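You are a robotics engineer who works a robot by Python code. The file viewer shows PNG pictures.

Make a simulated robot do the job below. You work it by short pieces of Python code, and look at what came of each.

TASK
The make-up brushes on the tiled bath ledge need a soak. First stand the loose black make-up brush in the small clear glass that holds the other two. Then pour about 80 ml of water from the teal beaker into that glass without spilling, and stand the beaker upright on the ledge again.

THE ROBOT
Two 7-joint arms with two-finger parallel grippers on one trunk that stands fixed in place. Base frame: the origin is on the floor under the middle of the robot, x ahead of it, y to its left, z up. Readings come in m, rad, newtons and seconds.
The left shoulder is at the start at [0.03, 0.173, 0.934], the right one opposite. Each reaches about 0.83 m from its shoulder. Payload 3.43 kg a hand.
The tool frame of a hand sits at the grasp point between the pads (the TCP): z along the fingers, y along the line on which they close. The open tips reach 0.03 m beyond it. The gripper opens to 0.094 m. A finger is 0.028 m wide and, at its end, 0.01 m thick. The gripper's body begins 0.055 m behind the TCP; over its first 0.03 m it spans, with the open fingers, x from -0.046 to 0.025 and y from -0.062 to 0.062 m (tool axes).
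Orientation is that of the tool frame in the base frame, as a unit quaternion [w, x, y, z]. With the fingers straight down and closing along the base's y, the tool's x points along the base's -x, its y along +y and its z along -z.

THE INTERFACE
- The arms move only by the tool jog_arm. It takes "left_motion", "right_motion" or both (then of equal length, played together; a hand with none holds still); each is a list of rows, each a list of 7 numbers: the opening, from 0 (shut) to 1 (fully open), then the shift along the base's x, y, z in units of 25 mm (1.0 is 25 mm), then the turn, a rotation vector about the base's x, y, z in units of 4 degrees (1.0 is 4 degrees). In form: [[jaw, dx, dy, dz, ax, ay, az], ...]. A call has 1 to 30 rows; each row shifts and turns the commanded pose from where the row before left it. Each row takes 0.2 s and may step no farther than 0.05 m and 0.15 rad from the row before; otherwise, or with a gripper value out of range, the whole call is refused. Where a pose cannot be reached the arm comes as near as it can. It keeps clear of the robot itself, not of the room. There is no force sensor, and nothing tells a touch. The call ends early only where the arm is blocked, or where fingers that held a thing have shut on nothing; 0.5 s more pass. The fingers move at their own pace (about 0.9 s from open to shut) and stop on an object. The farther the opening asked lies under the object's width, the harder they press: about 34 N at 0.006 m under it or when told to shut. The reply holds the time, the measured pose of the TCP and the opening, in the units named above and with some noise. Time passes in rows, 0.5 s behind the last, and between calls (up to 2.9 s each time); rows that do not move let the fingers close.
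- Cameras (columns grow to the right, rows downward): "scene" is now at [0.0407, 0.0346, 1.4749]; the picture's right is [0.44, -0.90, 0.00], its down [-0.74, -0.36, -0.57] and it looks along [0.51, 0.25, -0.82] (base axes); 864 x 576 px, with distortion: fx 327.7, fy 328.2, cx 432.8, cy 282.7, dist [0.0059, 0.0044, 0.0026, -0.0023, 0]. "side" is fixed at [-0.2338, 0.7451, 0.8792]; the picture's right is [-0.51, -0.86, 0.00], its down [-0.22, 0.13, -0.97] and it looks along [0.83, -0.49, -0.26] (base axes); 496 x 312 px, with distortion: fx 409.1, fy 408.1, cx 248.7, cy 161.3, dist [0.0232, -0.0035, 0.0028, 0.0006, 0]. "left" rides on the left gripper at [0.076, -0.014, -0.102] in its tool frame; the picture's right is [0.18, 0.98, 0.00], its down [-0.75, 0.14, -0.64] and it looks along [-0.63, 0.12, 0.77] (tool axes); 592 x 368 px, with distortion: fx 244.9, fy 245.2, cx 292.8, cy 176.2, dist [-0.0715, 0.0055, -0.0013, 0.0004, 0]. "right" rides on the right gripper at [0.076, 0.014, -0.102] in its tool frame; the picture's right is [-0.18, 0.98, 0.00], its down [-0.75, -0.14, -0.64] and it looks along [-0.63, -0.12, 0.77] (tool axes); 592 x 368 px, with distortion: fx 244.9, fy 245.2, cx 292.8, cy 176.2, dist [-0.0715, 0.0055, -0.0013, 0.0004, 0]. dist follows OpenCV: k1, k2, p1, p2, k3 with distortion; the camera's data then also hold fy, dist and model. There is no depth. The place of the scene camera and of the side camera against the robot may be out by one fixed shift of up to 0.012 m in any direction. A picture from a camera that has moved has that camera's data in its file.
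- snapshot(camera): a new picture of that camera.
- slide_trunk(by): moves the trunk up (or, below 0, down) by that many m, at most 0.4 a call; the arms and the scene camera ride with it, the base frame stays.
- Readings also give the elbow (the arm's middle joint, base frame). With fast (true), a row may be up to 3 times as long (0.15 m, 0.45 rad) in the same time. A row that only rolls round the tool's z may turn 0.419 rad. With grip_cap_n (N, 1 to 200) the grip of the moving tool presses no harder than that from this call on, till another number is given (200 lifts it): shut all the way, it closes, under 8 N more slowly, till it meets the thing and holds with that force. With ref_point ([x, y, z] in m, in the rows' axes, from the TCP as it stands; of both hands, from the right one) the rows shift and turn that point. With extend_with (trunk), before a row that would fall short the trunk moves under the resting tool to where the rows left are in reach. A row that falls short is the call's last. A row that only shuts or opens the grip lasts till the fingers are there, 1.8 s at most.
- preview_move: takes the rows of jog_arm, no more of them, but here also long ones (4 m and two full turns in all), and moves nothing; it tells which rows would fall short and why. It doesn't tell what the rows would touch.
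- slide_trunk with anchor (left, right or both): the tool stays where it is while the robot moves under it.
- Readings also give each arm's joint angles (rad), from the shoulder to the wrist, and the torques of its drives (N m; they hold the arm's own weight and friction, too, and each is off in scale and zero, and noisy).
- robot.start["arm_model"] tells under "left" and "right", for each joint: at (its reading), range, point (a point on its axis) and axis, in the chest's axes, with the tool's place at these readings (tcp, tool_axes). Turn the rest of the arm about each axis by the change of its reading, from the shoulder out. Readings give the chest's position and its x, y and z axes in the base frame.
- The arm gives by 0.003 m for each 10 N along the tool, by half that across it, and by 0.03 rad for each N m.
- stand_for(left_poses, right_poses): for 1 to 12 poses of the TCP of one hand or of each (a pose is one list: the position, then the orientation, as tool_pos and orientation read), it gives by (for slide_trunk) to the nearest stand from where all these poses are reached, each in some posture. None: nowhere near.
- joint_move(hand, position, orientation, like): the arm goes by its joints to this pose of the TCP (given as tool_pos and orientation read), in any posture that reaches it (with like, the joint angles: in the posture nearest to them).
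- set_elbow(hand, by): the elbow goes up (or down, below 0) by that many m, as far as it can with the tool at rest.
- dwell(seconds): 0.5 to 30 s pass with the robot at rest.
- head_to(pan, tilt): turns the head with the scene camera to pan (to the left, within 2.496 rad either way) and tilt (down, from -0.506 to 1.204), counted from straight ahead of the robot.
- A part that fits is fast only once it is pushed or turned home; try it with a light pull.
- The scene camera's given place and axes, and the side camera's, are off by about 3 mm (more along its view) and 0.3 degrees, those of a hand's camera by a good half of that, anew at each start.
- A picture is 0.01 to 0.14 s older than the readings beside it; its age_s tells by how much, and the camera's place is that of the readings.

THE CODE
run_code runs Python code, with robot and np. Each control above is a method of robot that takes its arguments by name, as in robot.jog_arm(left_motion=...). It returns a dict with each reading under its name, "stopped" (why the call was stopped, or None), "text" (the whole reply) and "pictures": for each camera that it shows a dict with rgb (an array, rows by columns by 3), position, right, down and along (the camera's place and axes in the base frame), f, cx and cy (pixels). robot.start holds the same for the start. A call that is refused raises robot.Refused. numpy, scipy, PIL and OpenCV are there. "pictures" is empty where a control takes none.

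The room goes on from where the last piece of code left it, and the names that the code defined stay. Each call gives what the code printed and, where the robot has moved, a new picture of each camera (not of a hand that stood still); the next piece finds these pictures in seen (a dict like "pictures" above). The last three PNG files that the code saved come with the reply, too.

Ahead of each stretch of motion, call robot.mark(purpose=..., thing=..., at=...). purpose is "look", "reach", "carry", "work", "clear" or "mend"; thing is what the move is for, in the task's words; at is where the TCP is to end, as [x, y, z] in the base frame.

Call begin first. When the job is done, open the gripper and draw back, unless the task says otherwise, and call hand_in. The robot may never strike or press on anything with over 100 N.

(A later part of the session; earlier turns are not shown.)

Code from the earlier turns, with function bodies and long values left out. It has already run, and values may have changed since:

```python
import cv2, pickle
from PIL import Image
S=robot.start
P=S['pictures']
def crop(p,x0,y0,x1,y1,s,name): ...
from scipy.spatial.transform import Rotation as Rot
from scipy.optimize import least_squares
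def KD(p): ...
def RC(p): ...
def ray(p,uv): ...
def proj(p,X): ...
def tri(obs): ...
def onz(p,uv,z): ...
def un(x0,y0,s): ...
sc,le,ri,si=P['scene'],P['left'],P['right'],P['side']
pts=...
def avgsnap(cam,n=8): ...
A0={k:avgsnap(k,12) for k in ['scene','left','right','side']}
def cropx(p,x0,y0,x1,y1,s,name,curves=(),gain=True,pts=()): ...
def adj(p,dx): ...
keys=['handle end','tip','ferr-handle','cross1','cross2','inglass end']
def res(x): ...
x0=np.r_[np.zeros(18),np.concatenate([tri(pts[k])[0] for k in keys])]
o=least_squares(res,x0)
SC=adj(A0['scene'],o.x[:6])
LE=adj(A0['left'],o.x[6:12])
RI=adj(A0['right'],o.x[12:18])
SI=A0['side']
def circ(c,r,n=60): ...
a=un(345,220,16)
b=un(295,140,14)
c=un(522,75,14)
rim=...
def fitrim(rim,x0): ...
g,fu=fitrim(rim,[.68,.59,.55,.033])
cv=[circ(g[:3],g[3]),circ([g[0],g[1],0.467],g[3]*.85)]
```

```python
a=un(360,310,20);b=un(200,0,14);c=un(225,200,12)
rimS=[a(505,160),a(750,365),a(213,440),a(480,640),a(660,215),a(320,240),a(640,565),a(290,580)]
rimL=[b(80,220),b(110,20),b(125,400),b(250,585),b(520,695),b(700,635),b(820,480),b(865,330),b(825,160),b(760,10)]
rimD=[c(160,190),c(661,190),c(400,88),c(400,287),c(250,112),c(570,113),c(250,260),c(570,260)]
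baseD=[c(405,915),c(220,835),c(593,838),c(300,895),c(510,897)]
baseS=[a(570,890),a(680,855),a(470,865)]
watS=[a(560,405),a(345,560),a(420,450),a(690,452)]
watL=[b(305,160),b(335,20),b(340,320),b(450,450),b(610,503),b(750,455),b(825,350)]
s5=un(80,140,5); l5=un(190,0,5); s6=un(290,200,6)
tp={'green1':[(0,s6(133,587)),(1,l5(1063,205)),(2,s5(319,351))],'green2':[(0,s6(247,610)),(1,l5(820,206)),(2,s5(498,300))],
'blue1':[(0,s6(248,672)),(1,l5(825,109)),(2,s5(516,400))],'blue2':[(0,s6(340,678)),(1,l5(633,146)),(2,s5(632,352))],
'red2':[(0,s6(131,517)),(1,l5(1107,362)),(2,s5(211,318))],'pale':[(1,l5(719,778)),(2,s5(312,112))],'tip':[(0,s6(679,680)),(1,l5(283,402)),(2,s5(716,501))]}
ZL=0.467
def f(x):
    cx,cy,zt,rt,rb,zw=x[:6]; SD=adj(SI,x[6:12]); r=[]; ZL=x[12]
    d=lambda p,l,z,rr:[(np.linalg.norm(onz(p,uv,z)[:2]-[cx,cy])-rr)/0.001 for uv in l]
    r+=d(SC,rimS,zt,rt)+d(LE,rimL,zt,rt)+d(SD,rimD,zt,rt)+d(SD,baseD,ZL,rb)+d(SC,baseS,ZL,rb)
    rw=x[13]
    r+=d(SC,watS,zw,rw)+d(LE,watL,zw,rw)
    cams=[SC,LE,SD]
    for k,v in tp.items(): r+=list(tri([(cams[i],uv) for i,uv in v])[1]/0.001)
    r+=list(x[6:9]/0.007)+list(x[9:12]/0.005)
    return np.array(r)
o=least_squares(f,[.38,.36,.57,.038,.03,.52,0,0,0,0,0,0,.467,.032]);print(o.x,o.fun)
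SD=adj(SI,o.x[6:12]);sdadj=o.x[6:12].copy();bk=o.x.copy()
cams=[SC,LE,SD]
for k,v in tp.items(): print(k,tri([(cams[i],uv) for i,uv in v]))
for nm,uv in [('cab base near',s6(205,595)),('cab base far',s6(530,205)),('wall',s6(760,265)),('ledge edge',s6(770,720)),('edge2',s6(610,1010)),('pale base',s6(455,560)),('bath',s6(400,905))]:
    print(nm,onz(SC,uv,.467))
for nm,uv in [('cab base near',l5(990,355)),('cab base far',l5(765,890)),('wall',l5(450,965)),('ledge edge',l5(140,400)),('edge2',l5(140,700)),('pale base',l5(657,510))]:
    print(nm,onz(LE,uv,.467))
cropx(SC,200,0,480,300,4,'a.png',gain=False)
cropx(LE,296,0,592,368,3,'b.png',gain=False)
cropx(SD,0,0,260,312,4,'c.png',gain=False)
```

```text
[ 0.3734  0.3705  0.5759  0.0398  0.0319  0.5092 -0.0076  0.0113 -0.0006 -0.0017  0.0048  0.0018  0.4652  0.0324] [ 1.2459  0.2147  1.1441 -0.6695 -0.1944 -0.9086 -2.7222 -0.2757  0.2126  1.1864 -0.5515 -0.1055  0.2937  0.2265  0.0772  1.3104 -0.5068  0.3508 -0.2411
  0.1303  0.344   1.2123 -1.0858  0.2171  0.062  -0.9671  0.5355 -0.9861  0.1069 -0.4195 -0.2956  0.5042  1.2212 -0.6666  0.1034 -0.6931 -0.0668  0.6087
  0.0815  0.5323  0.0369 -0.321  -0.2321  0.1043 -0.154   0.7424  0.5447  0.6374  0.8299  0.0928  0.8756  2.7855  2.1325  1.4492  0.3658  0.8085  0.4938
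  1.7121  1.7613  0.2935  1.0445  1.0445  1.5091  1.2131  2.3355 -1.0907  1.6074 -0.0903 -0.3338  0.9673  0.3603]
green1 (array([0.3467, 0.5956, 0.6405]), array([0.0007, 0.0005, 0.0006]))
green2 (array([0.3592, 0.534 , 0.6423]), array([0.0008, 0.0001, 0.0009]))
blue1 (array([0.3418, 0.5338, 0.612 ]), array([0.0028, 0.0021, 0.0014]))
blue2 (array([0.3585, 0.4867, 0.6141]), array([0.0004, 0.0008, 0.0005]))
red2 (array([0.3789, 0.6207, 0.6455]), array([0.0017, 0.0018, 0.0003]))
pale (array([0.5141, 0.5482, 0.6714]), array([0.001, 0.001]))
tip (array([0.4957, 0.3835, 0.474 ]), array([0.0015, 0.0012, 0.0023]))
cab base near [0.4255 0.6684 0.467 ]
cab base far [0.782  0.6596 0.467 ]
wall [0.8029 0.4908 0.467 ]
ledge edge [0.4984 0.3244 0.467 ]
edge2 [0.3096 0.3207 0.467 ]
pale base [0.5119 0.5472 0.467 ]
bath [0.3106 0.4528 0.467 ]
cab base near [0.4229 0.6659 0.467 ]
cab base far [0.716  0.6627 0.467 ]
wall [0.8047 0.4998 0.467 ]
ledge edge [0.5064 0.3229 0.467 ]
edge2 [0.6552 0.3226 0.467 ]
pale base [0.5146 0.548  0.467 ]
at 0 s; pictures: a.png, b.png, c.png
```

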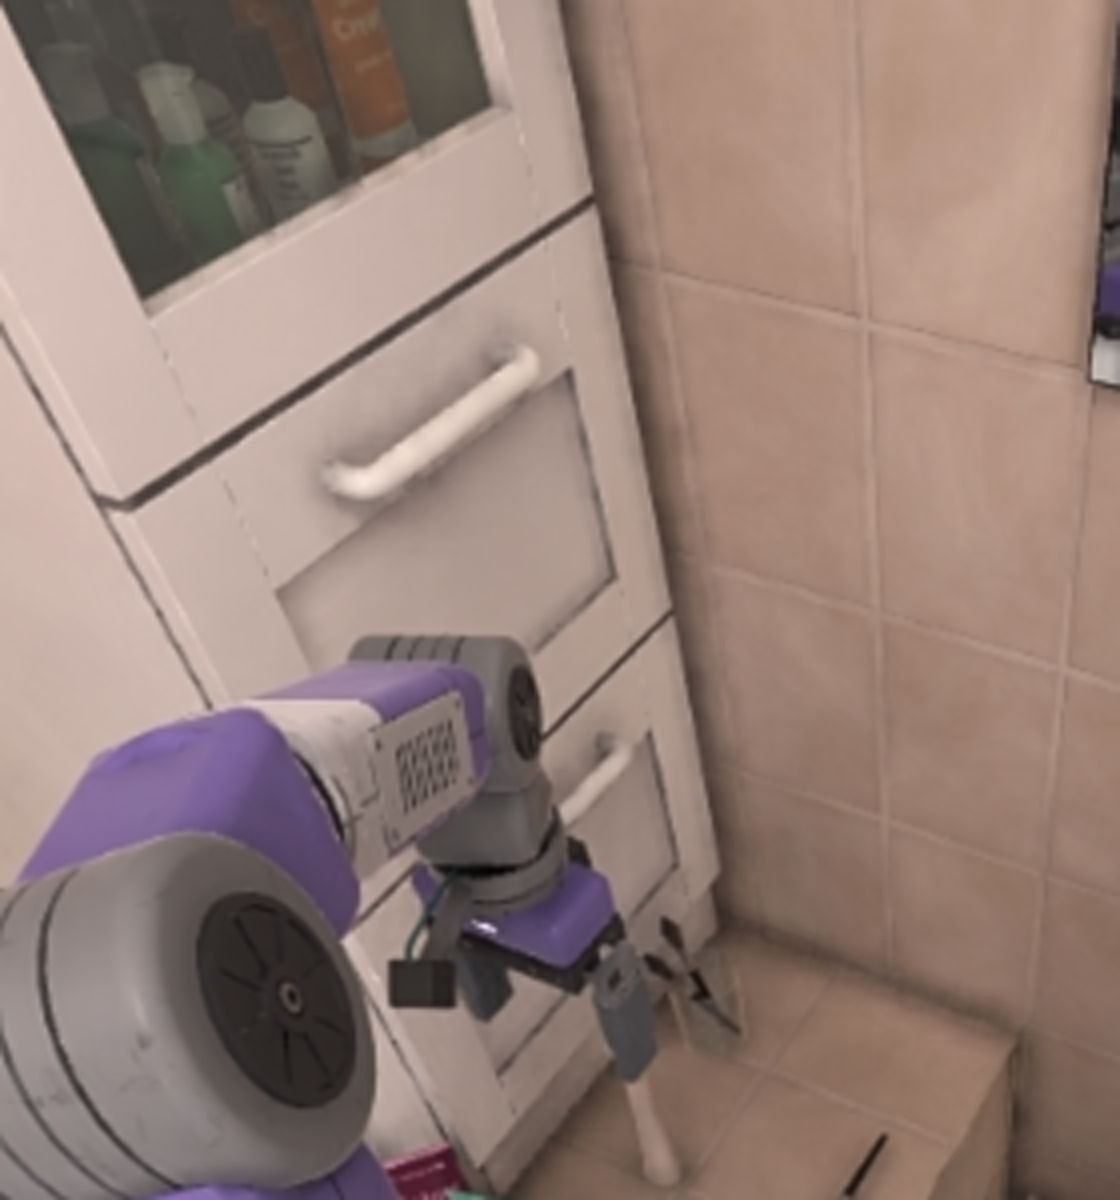

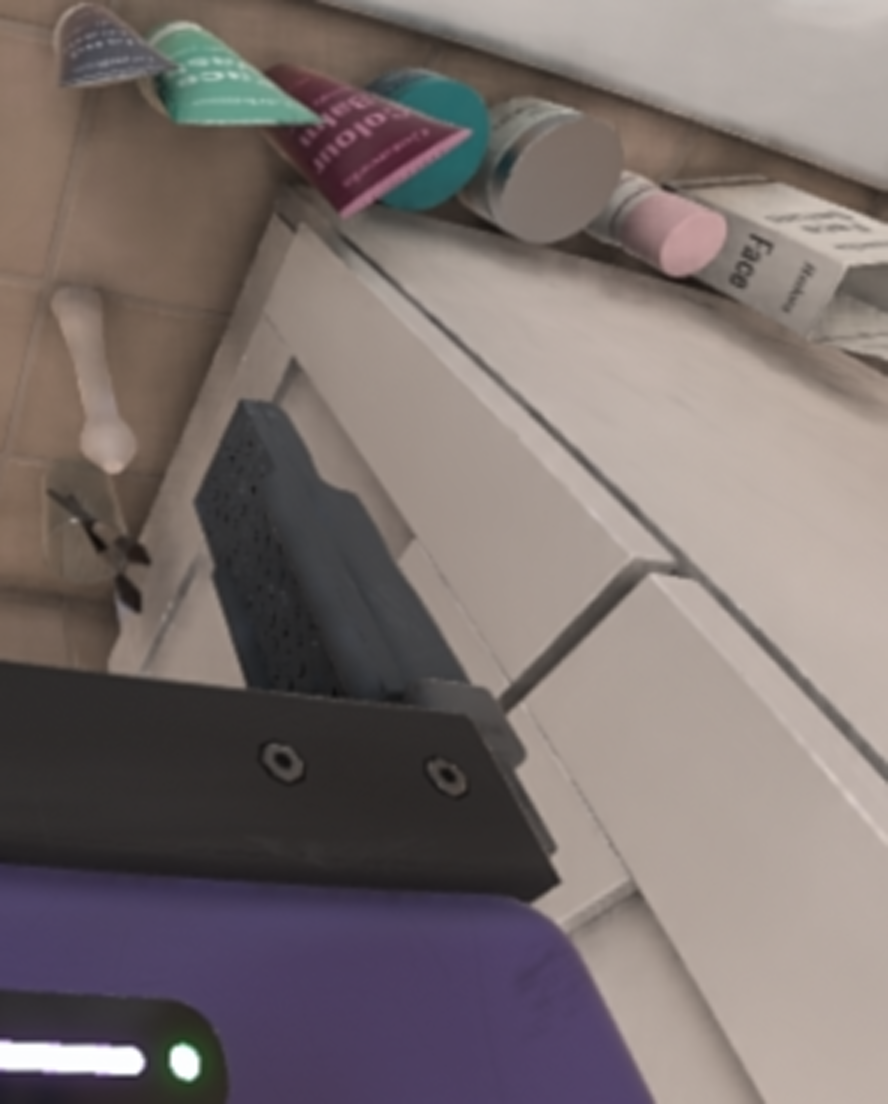

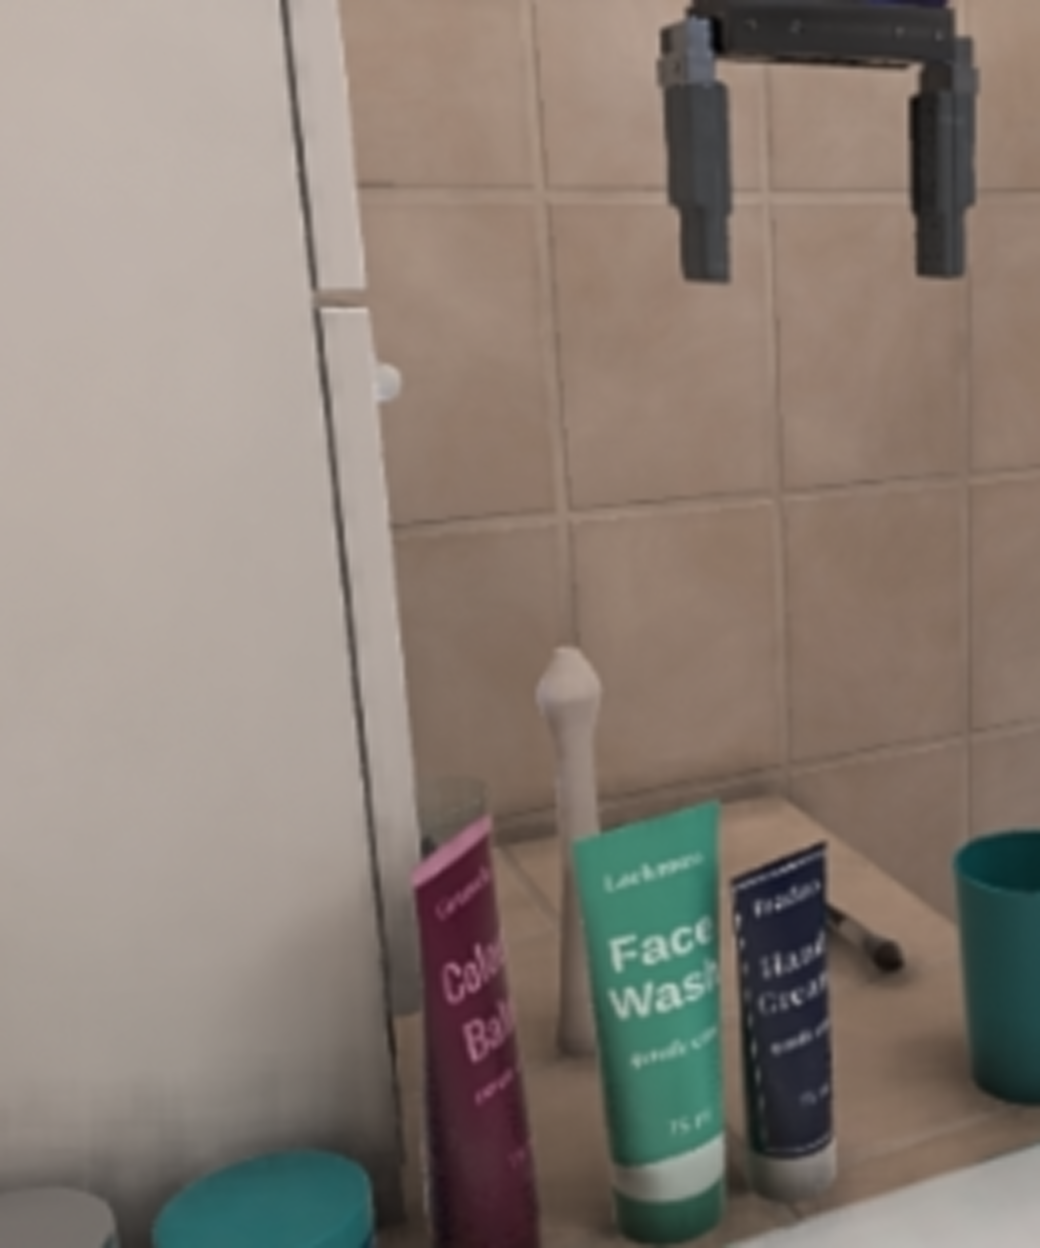

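```python
AM=S['arm_model']
def fk(q,chest=np.array([-0.001,0.0003,0.9344]),side='left',full=False):
    m=AM[side]; R=np.eye(3); t=np.zeros(3); ps=[];ax=[];Ts=[]
    for i in range(7):
        p=np.array(m['point'][i]); a_=np.array(m['axis'][i]); a_=a_/np.linalg.norm(a_)
        ps.append(R@p+t+chest); ax.append(R@a_)
        Ri=cv2.Rodrigues(a_*(q[i]-m['at'][i]))[0]
        t=t+R@(p-Ri@p); R=R@Ri; Ts.append((R,t+chest))
    tcp=R@np.array(m['tcp'])+t+chest; Rt=R@np.array(m['tool_axes']).T
    return (tcp,Rt,np.array(ps),np.array(ax)) if full else (tcp,Rt)
def q2R(q): return Rot.from_quat([q[1],q[2],q[3],q[0]]).as_matrix()
def R2q(R):
    x=Rot.from_matrix(R).as_quat(); return [float(x[3]),float(x[0]),float(x[1]),float(x[2])]
print(fk(S['left_joint angles']))
def boxe(x0,x1,y0,y1,z0,z1,n=14):
    L=[];t=np.linspace(0,1,n)
    for y in(y0,y1):
        for z in (z0,z1): L+=[[x0+(x1-x0)*s,y,z] for s in t]
    for x in(x0,x1):
        for z in (z0,z1): L+=[[x,y0+(y1-y0)*s,z] for s in t]
        for y in (y0,y1): L+=[[x,y,z0+(z1-z0)*s] for s in t]
    return np.array(L)
def handcv(pos,R,sgn=-1):
    c_=[boxe(-.046,.025,-.062,.062,-.085,-.055),np.r_[boxe(-.014,.014,.047,.057,-.055,.03),boxe(-.014,.014,-.057,-.047,-.055,.03)],
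        np.r_[circ([0,0,-.135],.04),circ([0,0,-.12],.04)],boxe(.056,.096,sgn*.014-.021,sgn*.014+.021,-.125,-.095),circ([0,0,-.205],.05)]
    return [x@R.T+pos for x in c_]
pl,Rl=np.array(S['left_tool_pos']),q2R(S['left_orientation']);pr,Rr=np.array(S['right_tool_pos']),q2R(S['right_orientation'])
cropx(SC,270,145,390,280,8,'a.png',handcv(pl,Rl),gain=False)
cropx(SC,480,200,620,345,7,'b.png',handcv(pr,Rr,1),gain=False)
cropx(SD,150,0,420,85,6,'c.png',handcv(pl,Rl)+[np.zeros((1,3))]+handcv(pr,Rr,1),gain=False)
```

```text
(array([0.3879, 0.4602, 0.8807]), array([[-1.    ,  0.0006, -0.0007],
       [ 0.0006,  1.    , -0.0019],
       [ 0.0007, -0.0019, -1.    ]]))
at 0 s; pictures: a.png, b.png, c.png
```

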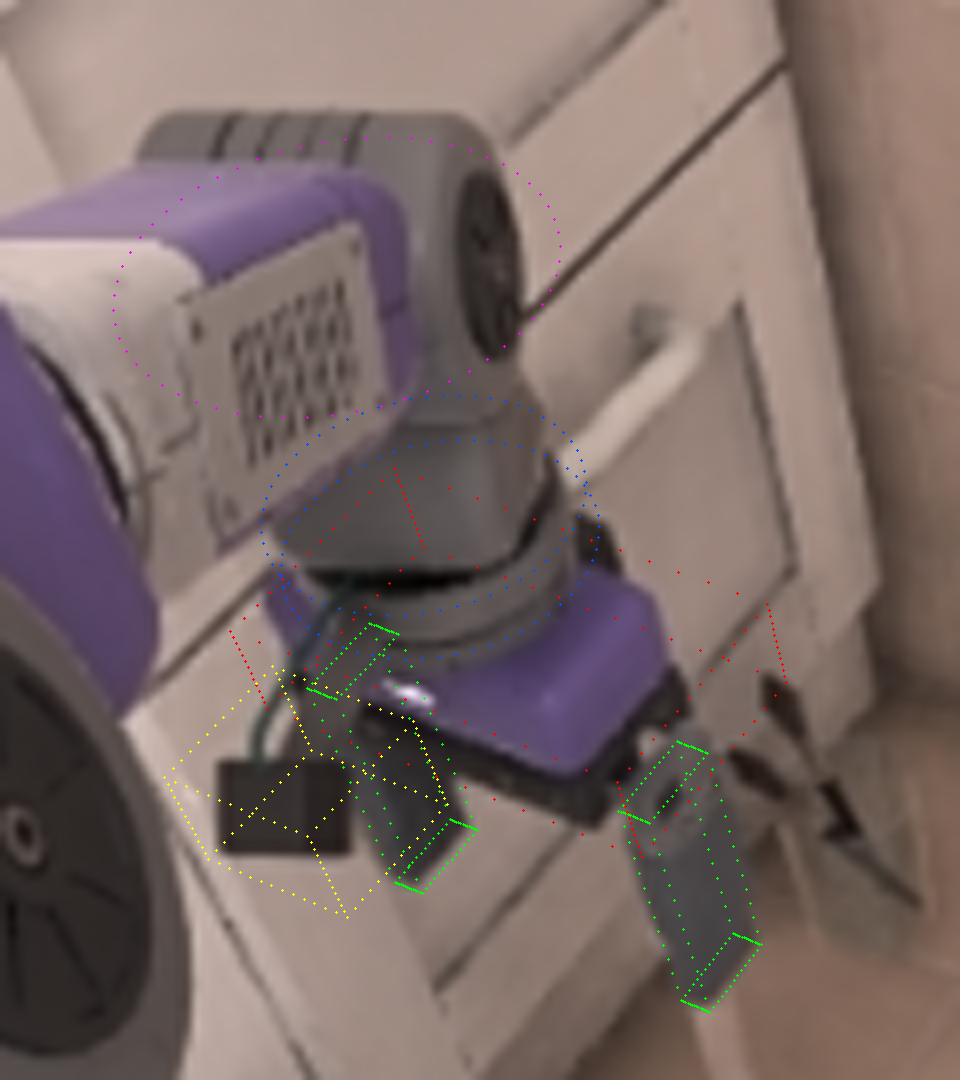

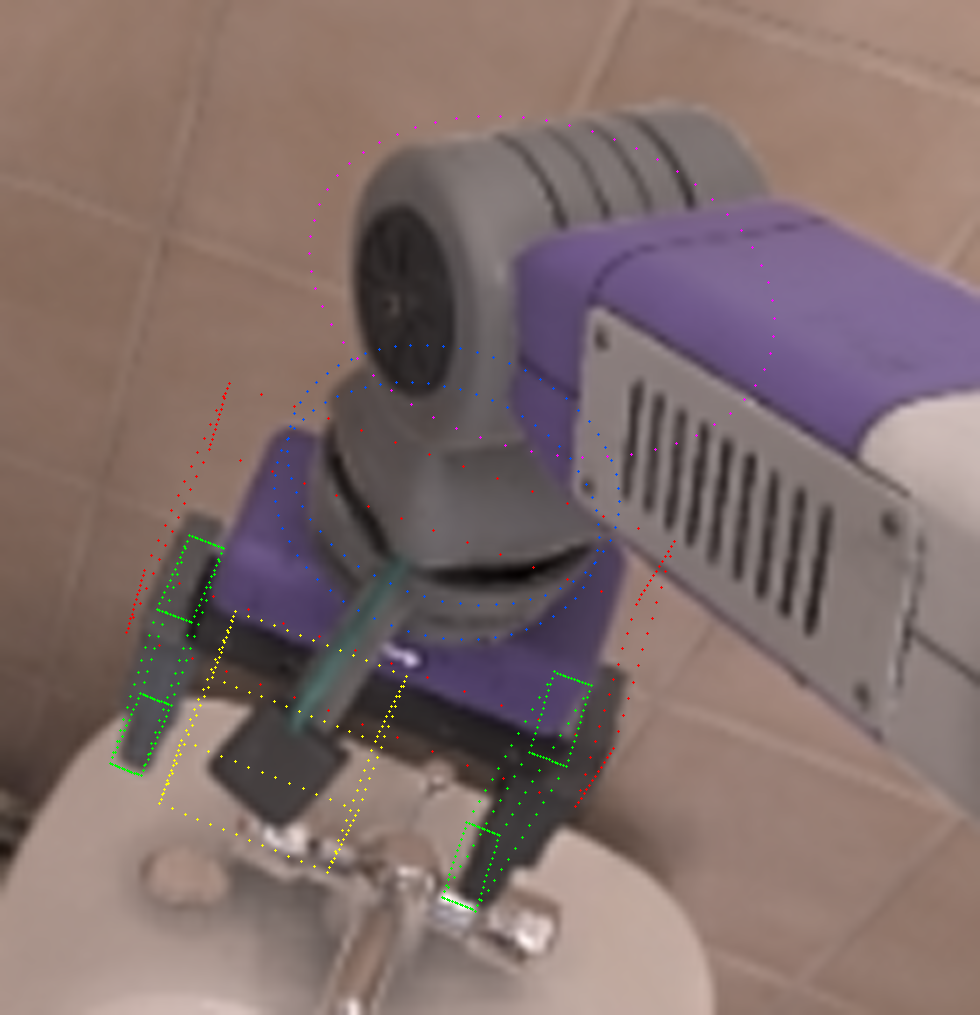

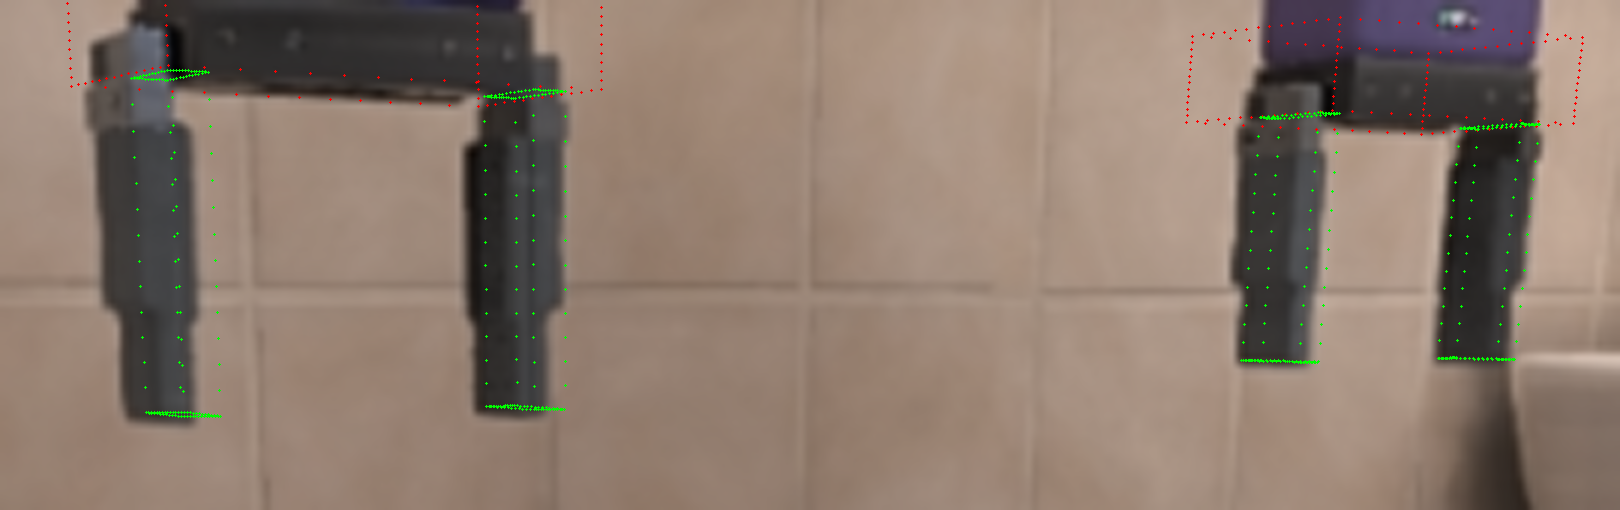

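```python
a=un(345,220,16);b=un(295,140,14);c=un(522,75,14)
print('b1 tip',tri([(SC,a(330,152)),(LE,b(662,890))]),'b2 tip',tri([(SC,a(258,305)),(LE,b(712,668))]))
print('b1 fh',tri([(SC,a(452,370)),(LE,b(492,608)),(RI,c(770,618))]),'b2 fh',tri([(SC,a(452,462)),(LE,b(445,485)),(RI,c(742,490))]))
print('b1 bf',tri([(SC,a(400,275)),(LE,b(572,722)),(RI,c(972,712))]),'b2 bf',tri([(SC,a(375,392)),(LE,b(565,560)),(RI,c(972,505))]))
def sbox(X,lo,hi):
    lo=np.array(lo);hi=np.array(hi);d=np.maximum(lo-X,X-hi); return np.linalg.norm(np.maximum(d,0),axis=1)+np.minimum(d.max(1),0)
def scap(X,A,B,r):
    A=np.array(A);B=np.array(B);t=np.clip((X-A)@(B-A)/((B-A)@(B-A)),0,1); return np.linalg.norm(X-A-t[:,None]*(B-A),axis=1)-r
def scyl(X,c,r,zt):
    d=np.c_[np.linalg.norm(X[:,:2]-c,axis=1)-r,X[:,2]-zt]; return np.linalg.norm(np.maximum(d,0),axis=1)+np.minimum(d.max(1),0)
GL=np.array([.6736,.5929]);GZ=.5524;BK=np.array([.3734,.3705])
OBS={'ledge':lambda X:sbox(X,[.31,.322,0],[.81,1.2,.467]),'bath':lambda X:sbox(X,[-1.4,.32,0],[.31,1.2,.485]),'wall':lambda X:.80-X[:,0],
'cab':lambda X:sbox(X,[.42,.643,.5],[.81,1.2,2]),'handle':lambda X:scap(X,[.52,.62,.765],[.69,.62,.765],.01),
'pale':lambda X:scap(X,[.513,.548,.47],[.513,.548,.657],.018),
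'tubes':lambda X:np.minimum(sbox(X,[.33,.485,.4],[.37,.535,.615]),sbox(X,[.33,.533,.4],[.385,.67,.646])),
'glass':lambda X:scyl(X,GL,.036,GZ),'beaker':lambda X:scyl(X,BK,.04,.576),
'br':lambda X:np.minimum(scap(X,[.695,.62,.55],[.706,.640,.577],.007),scap(X,[.67,.62,.545],[.664,.638,.568],.007))}
def handpts(w):
    h=w/2
    L=[boxe(-.025,.025,-.049,.049,-.11,-.055,9),boxe(-.046,-.025,-.015,.015,-.11,-.075,4)]
    for s in(1,-1):
        L+=[boxe(-.014,.014,s*h,s*(h+.01),0,.03,5),boxe(-.014,.014,s*h,s*(h+.015),-.065,.005,7)]
    for z,r in[(-.12,.037),(-.135,.043),(-.155,.043),(-.18,.05),(-.205,.054),(-.23,.05)]: L.append(circ([0,0,z],r,20))
    L.append(boxe(.066,.1,-.031,.003,-.128,-.094,3))
    return np.concatenate(L)
def clear(pos,R,w,extra=None,skip=()):
    H=handpts(w)
    if extra is not None: H=np.r_[H,extra]
    X=H@R.T+pos
    return {k:float(f(X).min()) for k,f in OBS.items() if k not in skip}
def fmt(d,th=.06): return {k:round(v,3) for k,v in d.items() if v<th}
def Rtool(az,p,roll=0):
    az,p=np.radians([az,p]); z=np.array([np.cos(az)*np.cos(p),np.sin(az)*np.cos(p),-np.sin(p)]); y=np.array([np.sin(az),-np.cos(az),0]); 
    return np.c_[np.cross(y,z),y,z]@Rot.from_euler('z',roll,degrees=True).as_matrix()
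SH=np.array([.029,.1737,.8844])
for az in(50,55,60,65):
  for p in(15,25,35):
    for roll in(-12,):
        R=Rtool(az,p,roll);G=np.array([.657,.595,.577]);pos=G-.025*R[:,2]
        print(az,p,roll,round(np.linalg.norm(pos-.205*R[:,2]-SH),3),fmt(clear(pos,R,.03)))
ps=fk([0,0,0,.035,0,0,0],full=True)[2];print(np.linalg.norm(ps[5]-ps[1]))
for q4 in(.1,.2,.3,.4,.5): ps=fk([0,0,0,q4,0,0,0],full=True)[2];print(q4,np.linalg.norm(ps[5]-ps[1]))
```

```text
b1 tip (array([0.6767, 0.6255, 0.6083]), array([0.0004, 0.0004])) b2 tip (array([0.6392, 0.623 , 0.5966]), array([0.0002, 0.0002]))
b1 fh (array([0.679 , 0.6059, 0.5435]), array([0.0008, 0.0008, 0.0015])) b2 fh (array([0.6561, 0.5917, 0.5411]), array([0.0009, 0.0011, 0.0014]))
b1 bf (array([0.6809, 0.6168, 0.5697]), array([0.001 , 0.0021, 0.0031])) b2 bf (array([0.6513, 0.6074, 0.5622]), array([0.0007, 0.001 , 0.0007]))
50 15 -12 0.6 {'cab': 0.025, 'pale': 0.009, 'glass': 0.005, 'br': 0.024}
50 25 -12 0.597 {'cab': 0.024, 'pale': 0.012, 'glass': 0.006, 'br': 0.026}
50 35 -12 0.604 {'cab': 0.024, 'handle': 0.041, 'pale': 0.016, 'glass': 0.007, 'br': 0.024}
55 15 -12 0.608 {'cab': 0.027, 'pale': 0.02, 'glass': 0.005, 'br': 0.025}
55 25 -12 0.605 {'cab': 0.026, 'pale': 0.02, 'glass': 0.006, 'br': 0.027}
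55 35 -12 0.61 {'cab': 0.025, 'handle': 0.045, 'pale': 0.024, 'glass': 0.007, 'br': 0.026}
60 15 -12 0.617 {'cab': 0.028, 'pale': 0.03, 'glass': 0.005, 'br': 0.026}
60 25 -12 0.614 {'cab': 0.027, 'pale': 0.03, 'glass': 0.006, 'br': 0.028}
60 35 -12 0.618 {'cab': 0.027, 'handle': 0.049, 'pale': 0.032, 'glass': 0.007, 'br': 0.027}
65 15 -12 0.629 {'cab': 0.03, 'pale': 0.04, 'glass': 0.005, 'br': 0.027}
65 25 -12 0.624 {'cab': 0.029, 'pale': 0.04, 'glass': 0.006, 'br': 0.029}
65 35 -12 0.628 {'cab': 0.028, 'handle': 0.053, 'pale': 0.04, 'glass': 0.007, 'br': 0.029}
0.6211994598725076
0.1 0.6228261011282138
0.2 0.6240457974463962
0.3 0.6237081462338006
0.4 0.6218139954173347
0.5 0.6183681018456689
at 0 s; pictures: none, as the robot has not moved
```

```python
B1=np.array([[.675,.577,.474],[.683,.631,.604]]);B2=np.array([[.68,.569,.472],[.640,.622,.596]])
OBS['br']=lambda X:np.minimum(scap(X,B1[0],B1[1],.007),scap(X,B2[0],B2[1],.007))
def Rz(d): return Rot.from_euler('z',d,degrees=True).as_matrix()
def Ry(d): return Rot.from_euler('y',d,degrees=True).as_matrix()
HB=.110;RT=.040;RB=.032
BP=np.concatenate([circ([0,0,-h],RT-(RT-RB)*h/HB,36) for h in np.linspace(0,HB,12)])
# beaker frame: origin rim centre, x toward lip, z up
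def pourpose(daz,tilt,lip,beta,phi,s,back):
    Rb=Rz(daz)@Ry(tilt); ob=lip-Rb@np.array([RT,0,0])
    Rt=Rtool(-90+phi,beta); pt=np.array([0,0,-s])-back*Rt[:,2]
    return ob+Rb@pt,Rb@Rt,ob,Rb
out=[]
for beta in(0,10,20,30):
  for s in(.04,.055):
    for phi in(0,15,30,45,60):
      for daz in(90,100,110,120,130,140):
        d=Rz(daz)[:,0]; worst={};wr=0
        for tilt,h in[(55,.024),(65,.018),(75,.014),(83,.012)]:
            lip=np.r_[GL,GZ+h]-.015*d
            pos,R,ob,Rb=pourpose(daz,tilt,lip,beta,phi,s,.008)
            cl=clear(pos,R,.074,skip=('beaker',)); X=BP@Rb.T+ob
            cl['bwall']=OBS['wall'](X).min()
            for k,v in cl.items(): worst[k]=min(worst.get(k,9),float(v))
            wr=max(wr,np.linalg.norm(pos-.205*R[:,2]-SH))
        out.append((min(worst['pale'],worst['bwall'],worst['wall'],worst['glass']+.015,(.628-wr)*2),beta,s,phi,daz,round(wr,3),fmt(worst)))
out.sort(key=lambda x:-x[0])
for be in(0,10,20,30):
    for x in [x for x in out if x[1]==be][:6]: print(x)
```

```text
(0.02599486938754634, 0, 0.055, 45, 100, np.float64(0.61), {'cab': 0.047, 'handle': 0.056, 'pale': 0.035, 'glass': 0.011, 'br': 0.042})
(0.02389502998035394, 0, 0.055, 45, 90, np.float64(0.608), {'cab': 0.031, 'handle': 0.05, 'pale': 0.024, 'glass': 0.011, 'br': 0.04})
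(0.016886364818002195, 0, 0.04, 45, 90, np.float64(0.616), {'cab': 0.017, 'handle': 0.042, 'pale': 0.018, 'glass': 0.002, 'br': 0.032})
(0.016886364818002195, 0, 0.04, 45, 100, np.float64(0.615), {'cab': 0.032, 'handle': 0.048, 'pale': 0.035, 'glass': 0.002, 'br': 0.035})
(0.015410701727179645, 0, 0.055, 30, 110, np.float64(0.607), {'wall': 0.048, 'pale': 0.015, 'glass': 0.006, 'br': 0.041, 'bwall': 0.051})
(0.013714785110046836, 0, 0.055, 30, 100, np.float64(0.593), {'cab': 0.047, 'pale': 0.014, 'glass': 0.006, 'br': 0.04})
(0.02174131232319305, 10, 0.055, 15, 120, np.float64(0.616), {'ledge': 0.059, 'wall': 0.039, 'cab': 0.057, 'pale': 0.022, 'glass': 0.009, 'br': 0.043, 'bwall': 0.032})
(0.011394587227878325, 10, 0.04, 30, 120, np.float64(0.619), {'wall': 0.04, 'cab': 0.042, 'pale': 0.022, 'glass': -0.004, 'br': 0.035, 'bwall': 0.032})
(np.float64(0.009135876897580664), 10, 0.055, 30, 120, np.float64(0.623), {'ledge': 0.059, 'wall': 0.034, 'cab': 0.055, 'pale': 0.027, 'glass': 0.009, 'br': 0.043, 'bwall': 0.032})
(0.008807929114701393, 10, 0.04, 15, 120, np.float64(0.612), {'wall': 0.046, 'cab': 0.044, 'pale': 0.009, 'glass': -0.001, 'br': 0.034, 'bwall': 0.032})
(0.008260423299058114, 10, 0.055, 30, 110, np.float64(0.607), {'ledge': 0.059, 'wall': 0.049, 'cab': 0.041, 'pale': 0.008, 'glass': 0.009, 'br': 0.042, 'bwall': 0.051})
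(np.float64(0.006134089028598133), 10, 0.04, 0, 120, np.float64(0.625), {'wall': 0.054, 'cab': 0.04, 'pale': 0.007, 'glass': -0.003, 'br': 0.033, 'bwall': 0.032})
(0.0054970494493384765, 20, 0.055, 30, 120, np.float64(0.623), {'ledge': 0.059, 'wall': 0.035, 'cab': 0.033, 'pale': 0.005, 'glass': 0.012, 'br': 0.045, 'bwall': 0.032})
(0.0050994040153305616, 20, 0.04, 15, 130, np.float64(0.623), {'wall': 0.034, 'cab': 0.037, 'pale': 0.005, 'glass': -0.0, 'br': 0.035, 'bwall': 0.016})
(np.float64(-0.0021325261783471383), 20, 0.055, 15, 130, np.float64(0.629), {'ledge': 0.058, 'wall': 0.026, 'cab': 0.049, 'pale': 0.017, 'glass': 0.008, 'br': 0.044, 'bwall': 0.016})
(-0.004656670504208335, 20, 0.04, 30, 120, np.float64(0.622), {'wall': 0.041, 'cab': 0.02, 'pale': -0.005, 'glass': -0.001, 'br': 0.036, 'bwall': 0.032})
(-0.006746783901610627, 20, 0.055, 15, 120, np.float64(0.618), {'ledge': 0.058, 'wall': 0.041, 'cab': 0.035, 'pale': -0.007, 'glass': 0.008, 'br': 0.043, 'bwall': 0.032})
(np.float64(-0.00873978596575875), 20, 0.04, 0, 130, np.float64(0.632), {'wall': 0.041, 'cab': 0.034, 'pale': 0.002, 'glass': -0.003, 'br': 0.031, 'bwall': 0.016})
(-0.011303431860350143, 30, 0.04, 15, 130, np.float64(0.629), {'wall': 0.035, 'cab': 0.016, 'pale': -0.011, 'glass': -0.001, 'br': 0.036, 'bwall': 0.016})
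(-0.014139160041527911, 30, 0.055, 15, 130, np.float64(0.631), {'ledge': 0.058, 'wall': 0.027, 'cab': 0.027, 'pale': -0.014, 'glass': 0.007, 'br': 0.034, 'bwall': 0.016})
(np.float64(-0.01434169368649707), 30, 0.055, 15, 120, np.float64(0.635), {'ledge': 0.058, 'wall': 0.042, 'cab': 0.016, 'pale': -0.013, 'glass': 0.007, 'br': 0.029, 'bwall': 0.032})
(np.float64(-0.016920758930827784), 30, 0.04, 15, 140, np.float64(0.636), {'wall': 0.024, 'cab': 0.029, 'pale': -0.002, 'glass': -0.001, 'br': 0.034, 'bwall': 0.003})
(-0.01739458217984079, 30, 0.04, 15, 120, np.float64(0.636), {'wall': 0.048, 'cab': 0.003, 'pale': -0.017, 'glass': -0.001, 'br': 0.036, 'bwall': 0.032})
(np.float64(-0.01955593862510918), 30, 0.055, 30, 120, np.float64(0.638), {'ledge': 0.059, 'wall': 0.036, 'cab': 0.014, 'handle': 0.045, 'pale': -0.005, 'glass': 0.014, 'br': 0.034, 'bwall': 0.032})
at 0 s; pictures: none, as the robot has not moved
```

```python
RNG=np.array(AM['left']['range'])
CH=np.array([-0.001,0.0003,0.8844])
def ik(pos,R,q0,w=0.002,chest=None):
    chest=CH if chest is None else chest
    q0=np.clip(q0,RNG[:,0]+1e-3,RNG[:,1]-1e-3)
    def f(q):
        p_,R_=fk(q,chest); return np.r_[p_-pos,0.3*Rot.from_matrix(R_@R.T).as_rotvec(),w*(q-q0)]
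    o=least_squares(f,q0,bounds=(RNG[:,0],RNG[:,1]),max_nfev=60); return o.x,np.linalg.norm(o.fun[:6])
def pose7(p,R): return [float(v) for v in p]+R2q(R)
Rpick=Ry(-8)@np.diag([-1.,1,-1]);ppick=np.array([.543,.383,.4995])
Rpl=Rtool(58,22,-12);ppl=np.array([.668,.585,.577])-.025*Rpl[:,2]
Rg=Rtool(55,0);pg=np.r_[BK,.521]-.008*Rg[:,2]
d=Rz(100)[:,0];pp,Rp,_,_=pourpose(100,78,np.r_[GL,GZ+.014]-.015*d,0,45,.055,.008)
for nm,(p_,R_) in dict(pick=(ppick,Rpick),place=(ppl,Rpl),grasp=(pg,Rg),pour=(pp,Rp)).items():
    print(nm,p_,robot.stand_for(left_poses=[pose7(p_,R_)])['text'])
    rng=np.random.default_rng(0);n=0
    for i in range(30):
        q,e=ik(p_,R_,rng.uniform(RNG[:,0],RNG[:,1])*.7,w=.0003)
        if e<.002: print('   ',q.round(2),fk(q,CH,full=True)[2][3].round(2));n+=1
        if n>=8: break
```

```text
pick [0.543  0.383  0.4995] by: 0.0
    [ 0.11  1.34 -0.76  1.15  0.81  0.62 -0.9 ] [0.34 0.25 0.91]
    [ 0.89  1.37  0.82  1.15 -1.45  0.92  0.24] [0.25 0.41 0.84]
    [ 0.66  1.22  0.32  1.15 -0.91  0.66  0.09] [0.28 0.37 0.89]
    [ 0.72  1.25  0.44  1.15 -1.06  0.71  0.15] [0.28 0.38 0.88]
    [ 0.53  1.2   0.08  1.15 -0.58  0.57 -0.08] [0.3  0.35 0.91]
    [ 0.39  1.21 -0.19  1.15 -0.14  0.52 -0.34] [0.32 0.32 0.92]
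    [ 0.48  1.2  -0.01  1.15 -0.45  0.54 -0.15] [0.31 0.34 0.91]
    [ 0.75  1.26  0.51  1.15  2.01 -0.75 -2.97] [0.27 0.39 0.88]
place [0.6557 0.5653 0.5864] by: None
    [ 0.28  1.64 -0.99  0.56  1.92 -0.39  2.4 ] [0.33 0.27 0.81]
    [ 0.66  1.56  0.59  0.56 -2.59  0.79 -0.99] [0.3  0.34 0.8 ]
    [ 0.56  1.52  0.19  0.56 -2.29  0.71 -0.85] [0.31 0.32 0.81]
    [ 0.31  1.6  -0.82  0.56 -1.42  0.44 -0.71] [0.33 0.28 0.81]
    [ 0.5   1.51 -0.04  0.56 -2.12  0.66 -0.79] [0.31 0.31 0.82]
    [ 0.35  1.56 -0.63  0.56 -1.61  0.49 -0.7 ] [0.33 0.29 0.82]
    [ 0.25  1.68 -1.16  0.56 -0.98  0.34 -0.8 ] [0.33 0.26 0.8 ]
    [ 0.24  1.73 -1.36  0.56 -0.67  0.3  -0.93] [0.33 0.26 0.79]
grasp [0.3688 0.3639 0.521 ] by: 0.0
    [ 0.34  1.61 -0.19  1.87 -2.44  2.01  0.17] [0.33 0.26 0.8 ]
    [ 0.34  1.61 -0.19  1.87 -2.44  2.01  0.17] [0.33 0.26 0.8 ]
    [-0.31  1.91 -0.68  1.87 -1.85  1.36  0.58] [0.32 0.06 0.78]
    [ 0.2   1.64 -0.3   1.87 -2.3   1.9   0.28] [0.34 0.22 0.81]
    [ 0.12  1.67 -0.37  1.87 -2.21  1.82  0.35] [0.34 0.2  0.81]
    [ 0.1   1.68 -0.38  1.87 -2.2   1.81  0.36] [0.34 0.19 0.81]
    [ 0.19  1.64 -0.31  1.87  0.86 -1.89 -2.85] [0.34 0.22 0.81]
    [ 0.1   1.68 -0.38  1.87  0.94 -1.81 -2.78] [0.34 0.19 0.81]
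pour [0.6816 0.5148 0.5996] by: None
    [ 0.51  1.29 -0.12  0.71 -0.02  0.17 -2.09] [0.31 0.34 0.88]
    [ 0.83  1.44  0.98  0.71 -1.76  0.48 -1.35] [0.27 0.39 0.83]
    [ 0.59  1.29  0.12  0.71 -0.66  0.2  -1.66] [0.3  0.36 0.88]
    [ 0.7   1.33  0.47  0.71 -1.26  0.3  -1.38] [0.28 0.37 0.86]
    [ 0.76  1.36  0.66  0.71 -1.47  0.36 -1.33] [0.28 0.38 0.85]
    [ 0.68  1.31  0.38  0.71 -1.14  0.27 -1.42] [0.29 0.37 0.87]
    [ 0.6   1.29  0.14  0.71 -0.71  0.2  -1.63] [0.3  0.36 0.87]
    [ 0.65  1.3   0.28  0.71 -0.99  0.24 -1.48] [0.29 0.37 0.87]
at 0 s; pictures: scene, side
```

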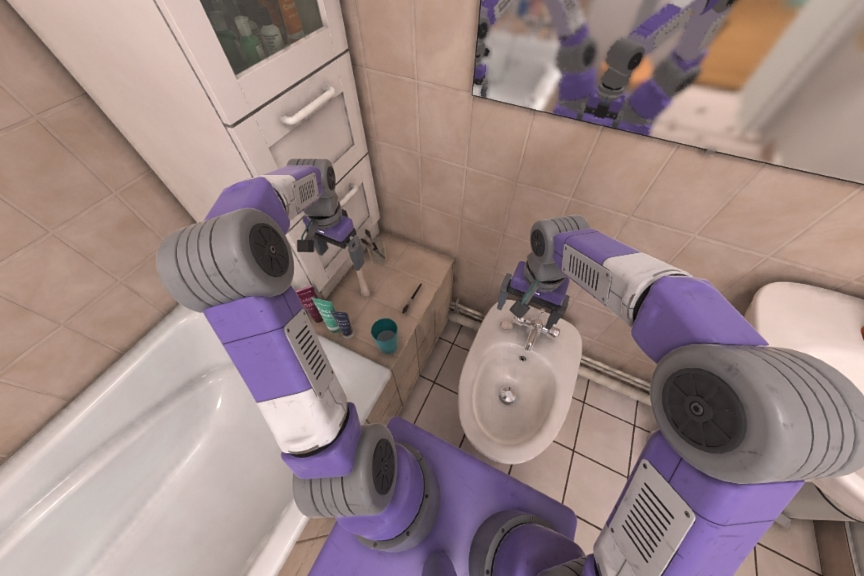

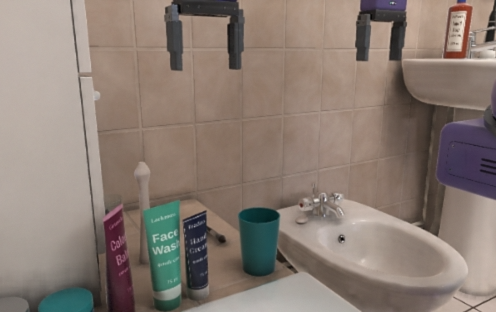

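```python
import time
for nm,(p_,R_) in dict(place=(ppl,Rpl),pour=(pp,Rp)).items():
    w=p_-.205*R_[:,2]-SH;u=w/np.linalg.norm(w)
    for dd in(0,.005,.01,.015,.02,.03,.04,.06):
        t0=time.time();p2=p_-dd*u
        print(nm,round(np.linalg.norm(w)-dd,3),round(np.linalg.norm(p2-.205*R_[:,2]-SH-[0,0,.05]),3),round(np.linalg.norm(p2-SH),3),robot.stand_for(left_poses=[pose7(p2,R_)])['text'],round(time.time()-t0,1))
def row(j,p0,R0,p1,R1): return [float(j)]+[float(v) for v in (p1-p0)/.025]+[float(v) for v in np.degrees(Rot.from_matrix(R1@R0.T).as_rotvec())/4]
def rows_of(wps,p0,R0):
    L=[]
    for j,p_,R_ in wps: L.append(row(j,p0,R0,p_,R_));p0,R0=p_,R_
    return L
Z=np.array([0,0,1.])
r=robot.preview_move(left_motion=rows_of([(.4,ppick+.1*Z,Rpick),(.4,ppick+.05*Z,Rpick),(.4,ppick+.15*Z,Rpick),(.4,ppl+[-.02,-.06,.15],Rpl),(.4,ppl+.15*Z,Rpl),(.4,ppl+.05*Z,Rpl)],pl,Rl));print(r)
```

```text
place 0.615 0.635 0.797 by: None 0.1
place 0.61 0.63 0.792 by: None 0.1
place 0.605 0.625 0.787 by: None 0.1
place 0.6 0.62 0.782 by: None 0.1
place 0.595 0.615 0.777 by: None 0.1
place 0.585 0.605 0.767 by: None 0.1
place 0.575 0.595 0.757 by: None 0.1
place 0.555 0.575 0.737 by: 0.0 0.1
pour 0.606 0.62 0.79 by: None 0.1
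pour 0.601 0.615 0.785 by: None 0.1
pour 0.596 0.61 0.78 by: None 0.0
pour 0.591 0.605 0.775 by: None 0.1
pour 0.586 0.6 0.77 by: None 0.0
pour 0.576 0.59 0.76 by: 0.0 0.0
pour 0.566 0.58 0.75 by: 0.0 0.1
pour 0.546 0.56 0.73 by: 0.0 0.1
{'stopped': None, 'text': 'every row is in reach', 'every row is in reach': '', 'pictures': {}}
at 0 s; pictures: scene, side
```

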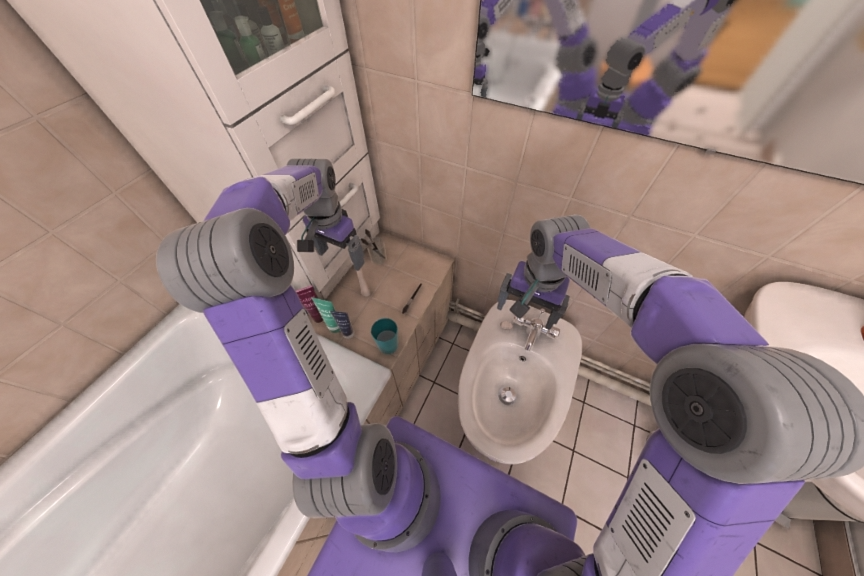

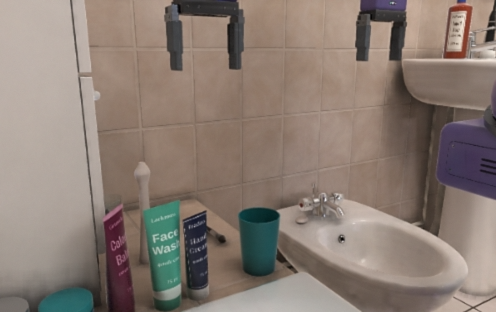

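```python
def seq(off):
    W=[(.4,ppick+.05*Z,Rpick),(.4,ppick,Rpick),(.4,ppick+.1*Z,Rpick),(.4,ppl+[-.02,-.06,.10],Rpl),(.4,ppl+.10*Z,Rpl),(.4,ppl,Rpl),(.4,ppl-.1*Rpl[:,2],Rpl),
     (1,np.array([.40,.33,.64]),Rtool(55,10)),(1,pg-.075*Rg[:,2]+.03*Z,Rg),(1,pg,Rg),(1,pg+.04*Z,Rg),(1,np.array([.56,.38,.57]),Rg)]
    for tilt,h,bk_ in[(0,.05,.07),(30,.04,.04),(55,.024,.015),(70,.016,.015),(85,.012,.015)]:
        p_,R_,_,_=pourpose(100,tilt,np.r_[GL,GZ+h]-bk_*d,0,45,.055,.008);W.append((1,p_,R_))
        print(tilt,np.linalg.norm(p_-.205*R_[:,2]-SH))
    return [(j,p_+off*Z,R_) for j,p_,R_ in W]
r=robot.preview_move(left_motion=rows_of(seq(.05),pl,Rl));print(r['text'])
r=robot.preview_move(left_motion=rows_of(seq(.0),pl,Rl));print(r['text'])
```

```text
0 0.6522468337868654
30 0.6120428265207787
55 0.6009718655559085
70 0.6025300439991176
85 0.6119160142748649
left hand would fall short: row 13, 14 (row 13: the arm is stretched; short by 0.03 m and 0.0 rad; another posture of the arm reaches the last pose; with extend_with the robot looks for a place from which the rows are in reach)
0 0.6522468337868654
30 0.6120428265207787
55 0.6009718655559085
70 0.6025300439991176
85 0.6119160142748649
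left hand would fall short: row 6, 13, 14 (row 6: the arm is stretched; short by 0.023 m and 0.0 rad; another posture of the arm reaches the last pose; with extend_with the robot looks for a place from which the rows are in reach)
at 0 s; pictures: scene, side
```

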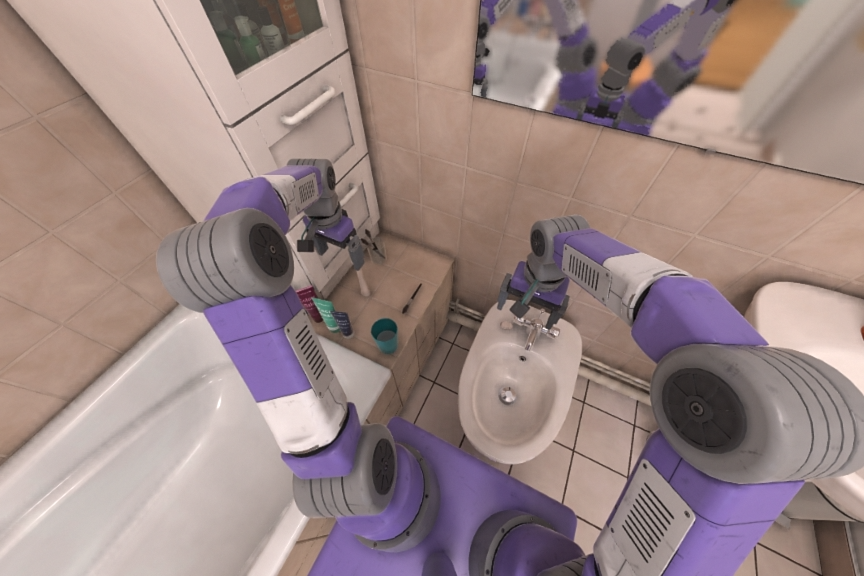

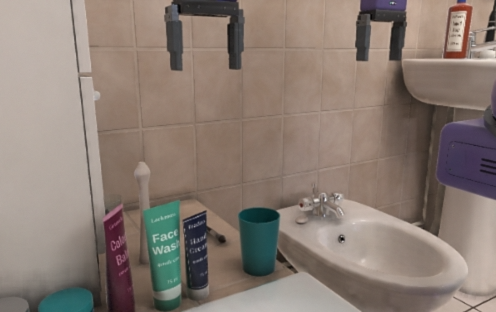

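```python
from scipy.interpolate import CubicSpline, PchipInterpolator
from scipy.spatial.transform import Slerp
def ease(n,k=None):
    t=np.arange(1,n+1)/n
    if k is None: return (1-np.cos(np.pi*t))/2
    v=np.minimum(1,np.minimum((np.arange(n)+.5)/k,(n-np.arange(n)-.5)/k)); return np.cumsum(v)/v.sum()
def bez(Pc,t):
    Pc=[np.array(x,float) for x in Pc]
    while len(Pc)>1: Pc=[(1-t)*x+t*y for x,y in zip(Pc[:-1],Pc[1:])]
    return Pc[0]
def sl(R0,R1,t): return Rot.from_rotvec(t*Rot.from_matrix(R1@R0.T).as_rotvec()).as_matrix()@R0
def st(r):
    global last,mp,mR
    last=r;mp=np.array(r['left_tool_pos']);mR=q2R(r['left_orientation'])
    print('stopped',r['stopped'],'t',r['time'],'pos',mp,'open',r['left_opening'],'q',r['left_joint angles'],'chest',r['chest position'],'elbow',r['left_elbow'],'tau',r['left_joint torques'])
def go(W,**kw):
    global cp,cR
    rows=rows_of(W,cp,cR)
    r=robot.jog_arm(left_motion=rows,**kw);st(r);cp,cR=W[-1][1].copy(),W[-1][2].copy()
    print('err mm',(mp-cp)*1000,'deg',np.degrees(Rot.from_matrix(mR@cR.T).as_rotvec()))
    return r
def chk(W,extra=None,skip=(),w=None,th=.05):
    worst={};wr=0
    for i,(j,p_,R_) in enumerate(W):
        for k,v in clear(p_,R_,w if w is not None else j*.094,extra,skip).items():
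            if v<worst.get(k,(9,))[0]: worst[k]=(round(v,3),i)
        wr=max(wr,np.linalg.norm(p_-.205*R_[:,2]-SH))
    rw=np.array(rows_of(W,cp,cR))
    print({k:v for k,v in worst.items() if v[0]<th},'wrist',round(wr,3),'max step',np.linalg.norm(rw[:,1:4],axis=1).max()*.025,np.radians(np.linalg.norm(rw[:,4:],axis=1).max()*4))
robot.mark(purpose='reach',thing='loose black make-up brush',at=[float(v) for v in ppick])
r=robot.slide_trunk(by=-0.05);st(r);print(r['text'])
cp,cR=mp.copy(),mR.copy()
p1=ppick+.06*Z
W=[(1-.62*t,bez([cp,cp*.35+p1*.65+.03*Z,p1+.05*Z,p1],t),sl(cR,Rpick,t)) for t in ease(16)]
chk(W)
r=go(W)
```

```text
stopped None t 1.2 pos [0.3891 0.4596 0.8318] open 0.0938 q [0.459, 0.29, -0.108, 1.595, -0.298, 1.087, -0.443] chest [0.0002, 0.0004, 0.8854] elbow [0.141, 0.3317, 1.1464] tau [-4.39, -15.01, 2.17, -7.38, -0.05, -0.31, 0.13]
time: 1.2
left_tool_pos: [0.3891, 0.4596, 0.8318]
left_orientation: [0.0, -0.001, 1.0, 0.0]
left_opening: 0.0938
left_joint angles: [0.459, 0.29, -0.108, 1.595, -0.298, 1.087, -0.443]
left_joint torques: [-4.39, -15.01, 2.17, -7.38, -0.05, -0.31, 0.13]
left_elbow: [0.141, 0.3317, 1.1464]
right_tool_pos: [0.4288, 0.0183, 0.8409]
right_orientation: [0.001, 0.0, 1.0, 0.0]
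right_opening: 0.0943
right_joint angles: [-0.627, 0.6, -0.127, 1.66, -0.264, 1.075, 0.661]
right_joint torques: [-3.51, -12.85, 1.56, -5.57, 0.22, -0.1, 0.0]
right_elbow: [0.2049, -0.143, 1.1581]
trunk travel left (down, up): [-0.001, 0.409]
chest position: [0.0002, 0.0004, 0.8854]
chest axes: [[1.0, 0.0, 0.0], [0.0, 1.0, 0.0], [0.0, 0.0, 1.0]]
head pan, tilt: [0.456, 0.965]
{} wrist 0.543 max step 0.036316143890288886 0.0136212687202629
stopped None t 5.0 pos [0.543  0.3837 0.5584] open 0.0352 q [0.403, 1.045, -0.099, 1.267, -0.309, 0.569, -0.227] chest [0.0002, 0.0004, 0.8853] elbow [0.3039, 0.3305, 0.9688] tau [-8.31, -21.7, 2.16, -6.29, 0.01, -0.34, 0.07]
err mm [ 0.   0.7 -1.1] deg [ 0.     -0.1467  0.    ]
at 5 s; pictures: scene, right, left, side
```

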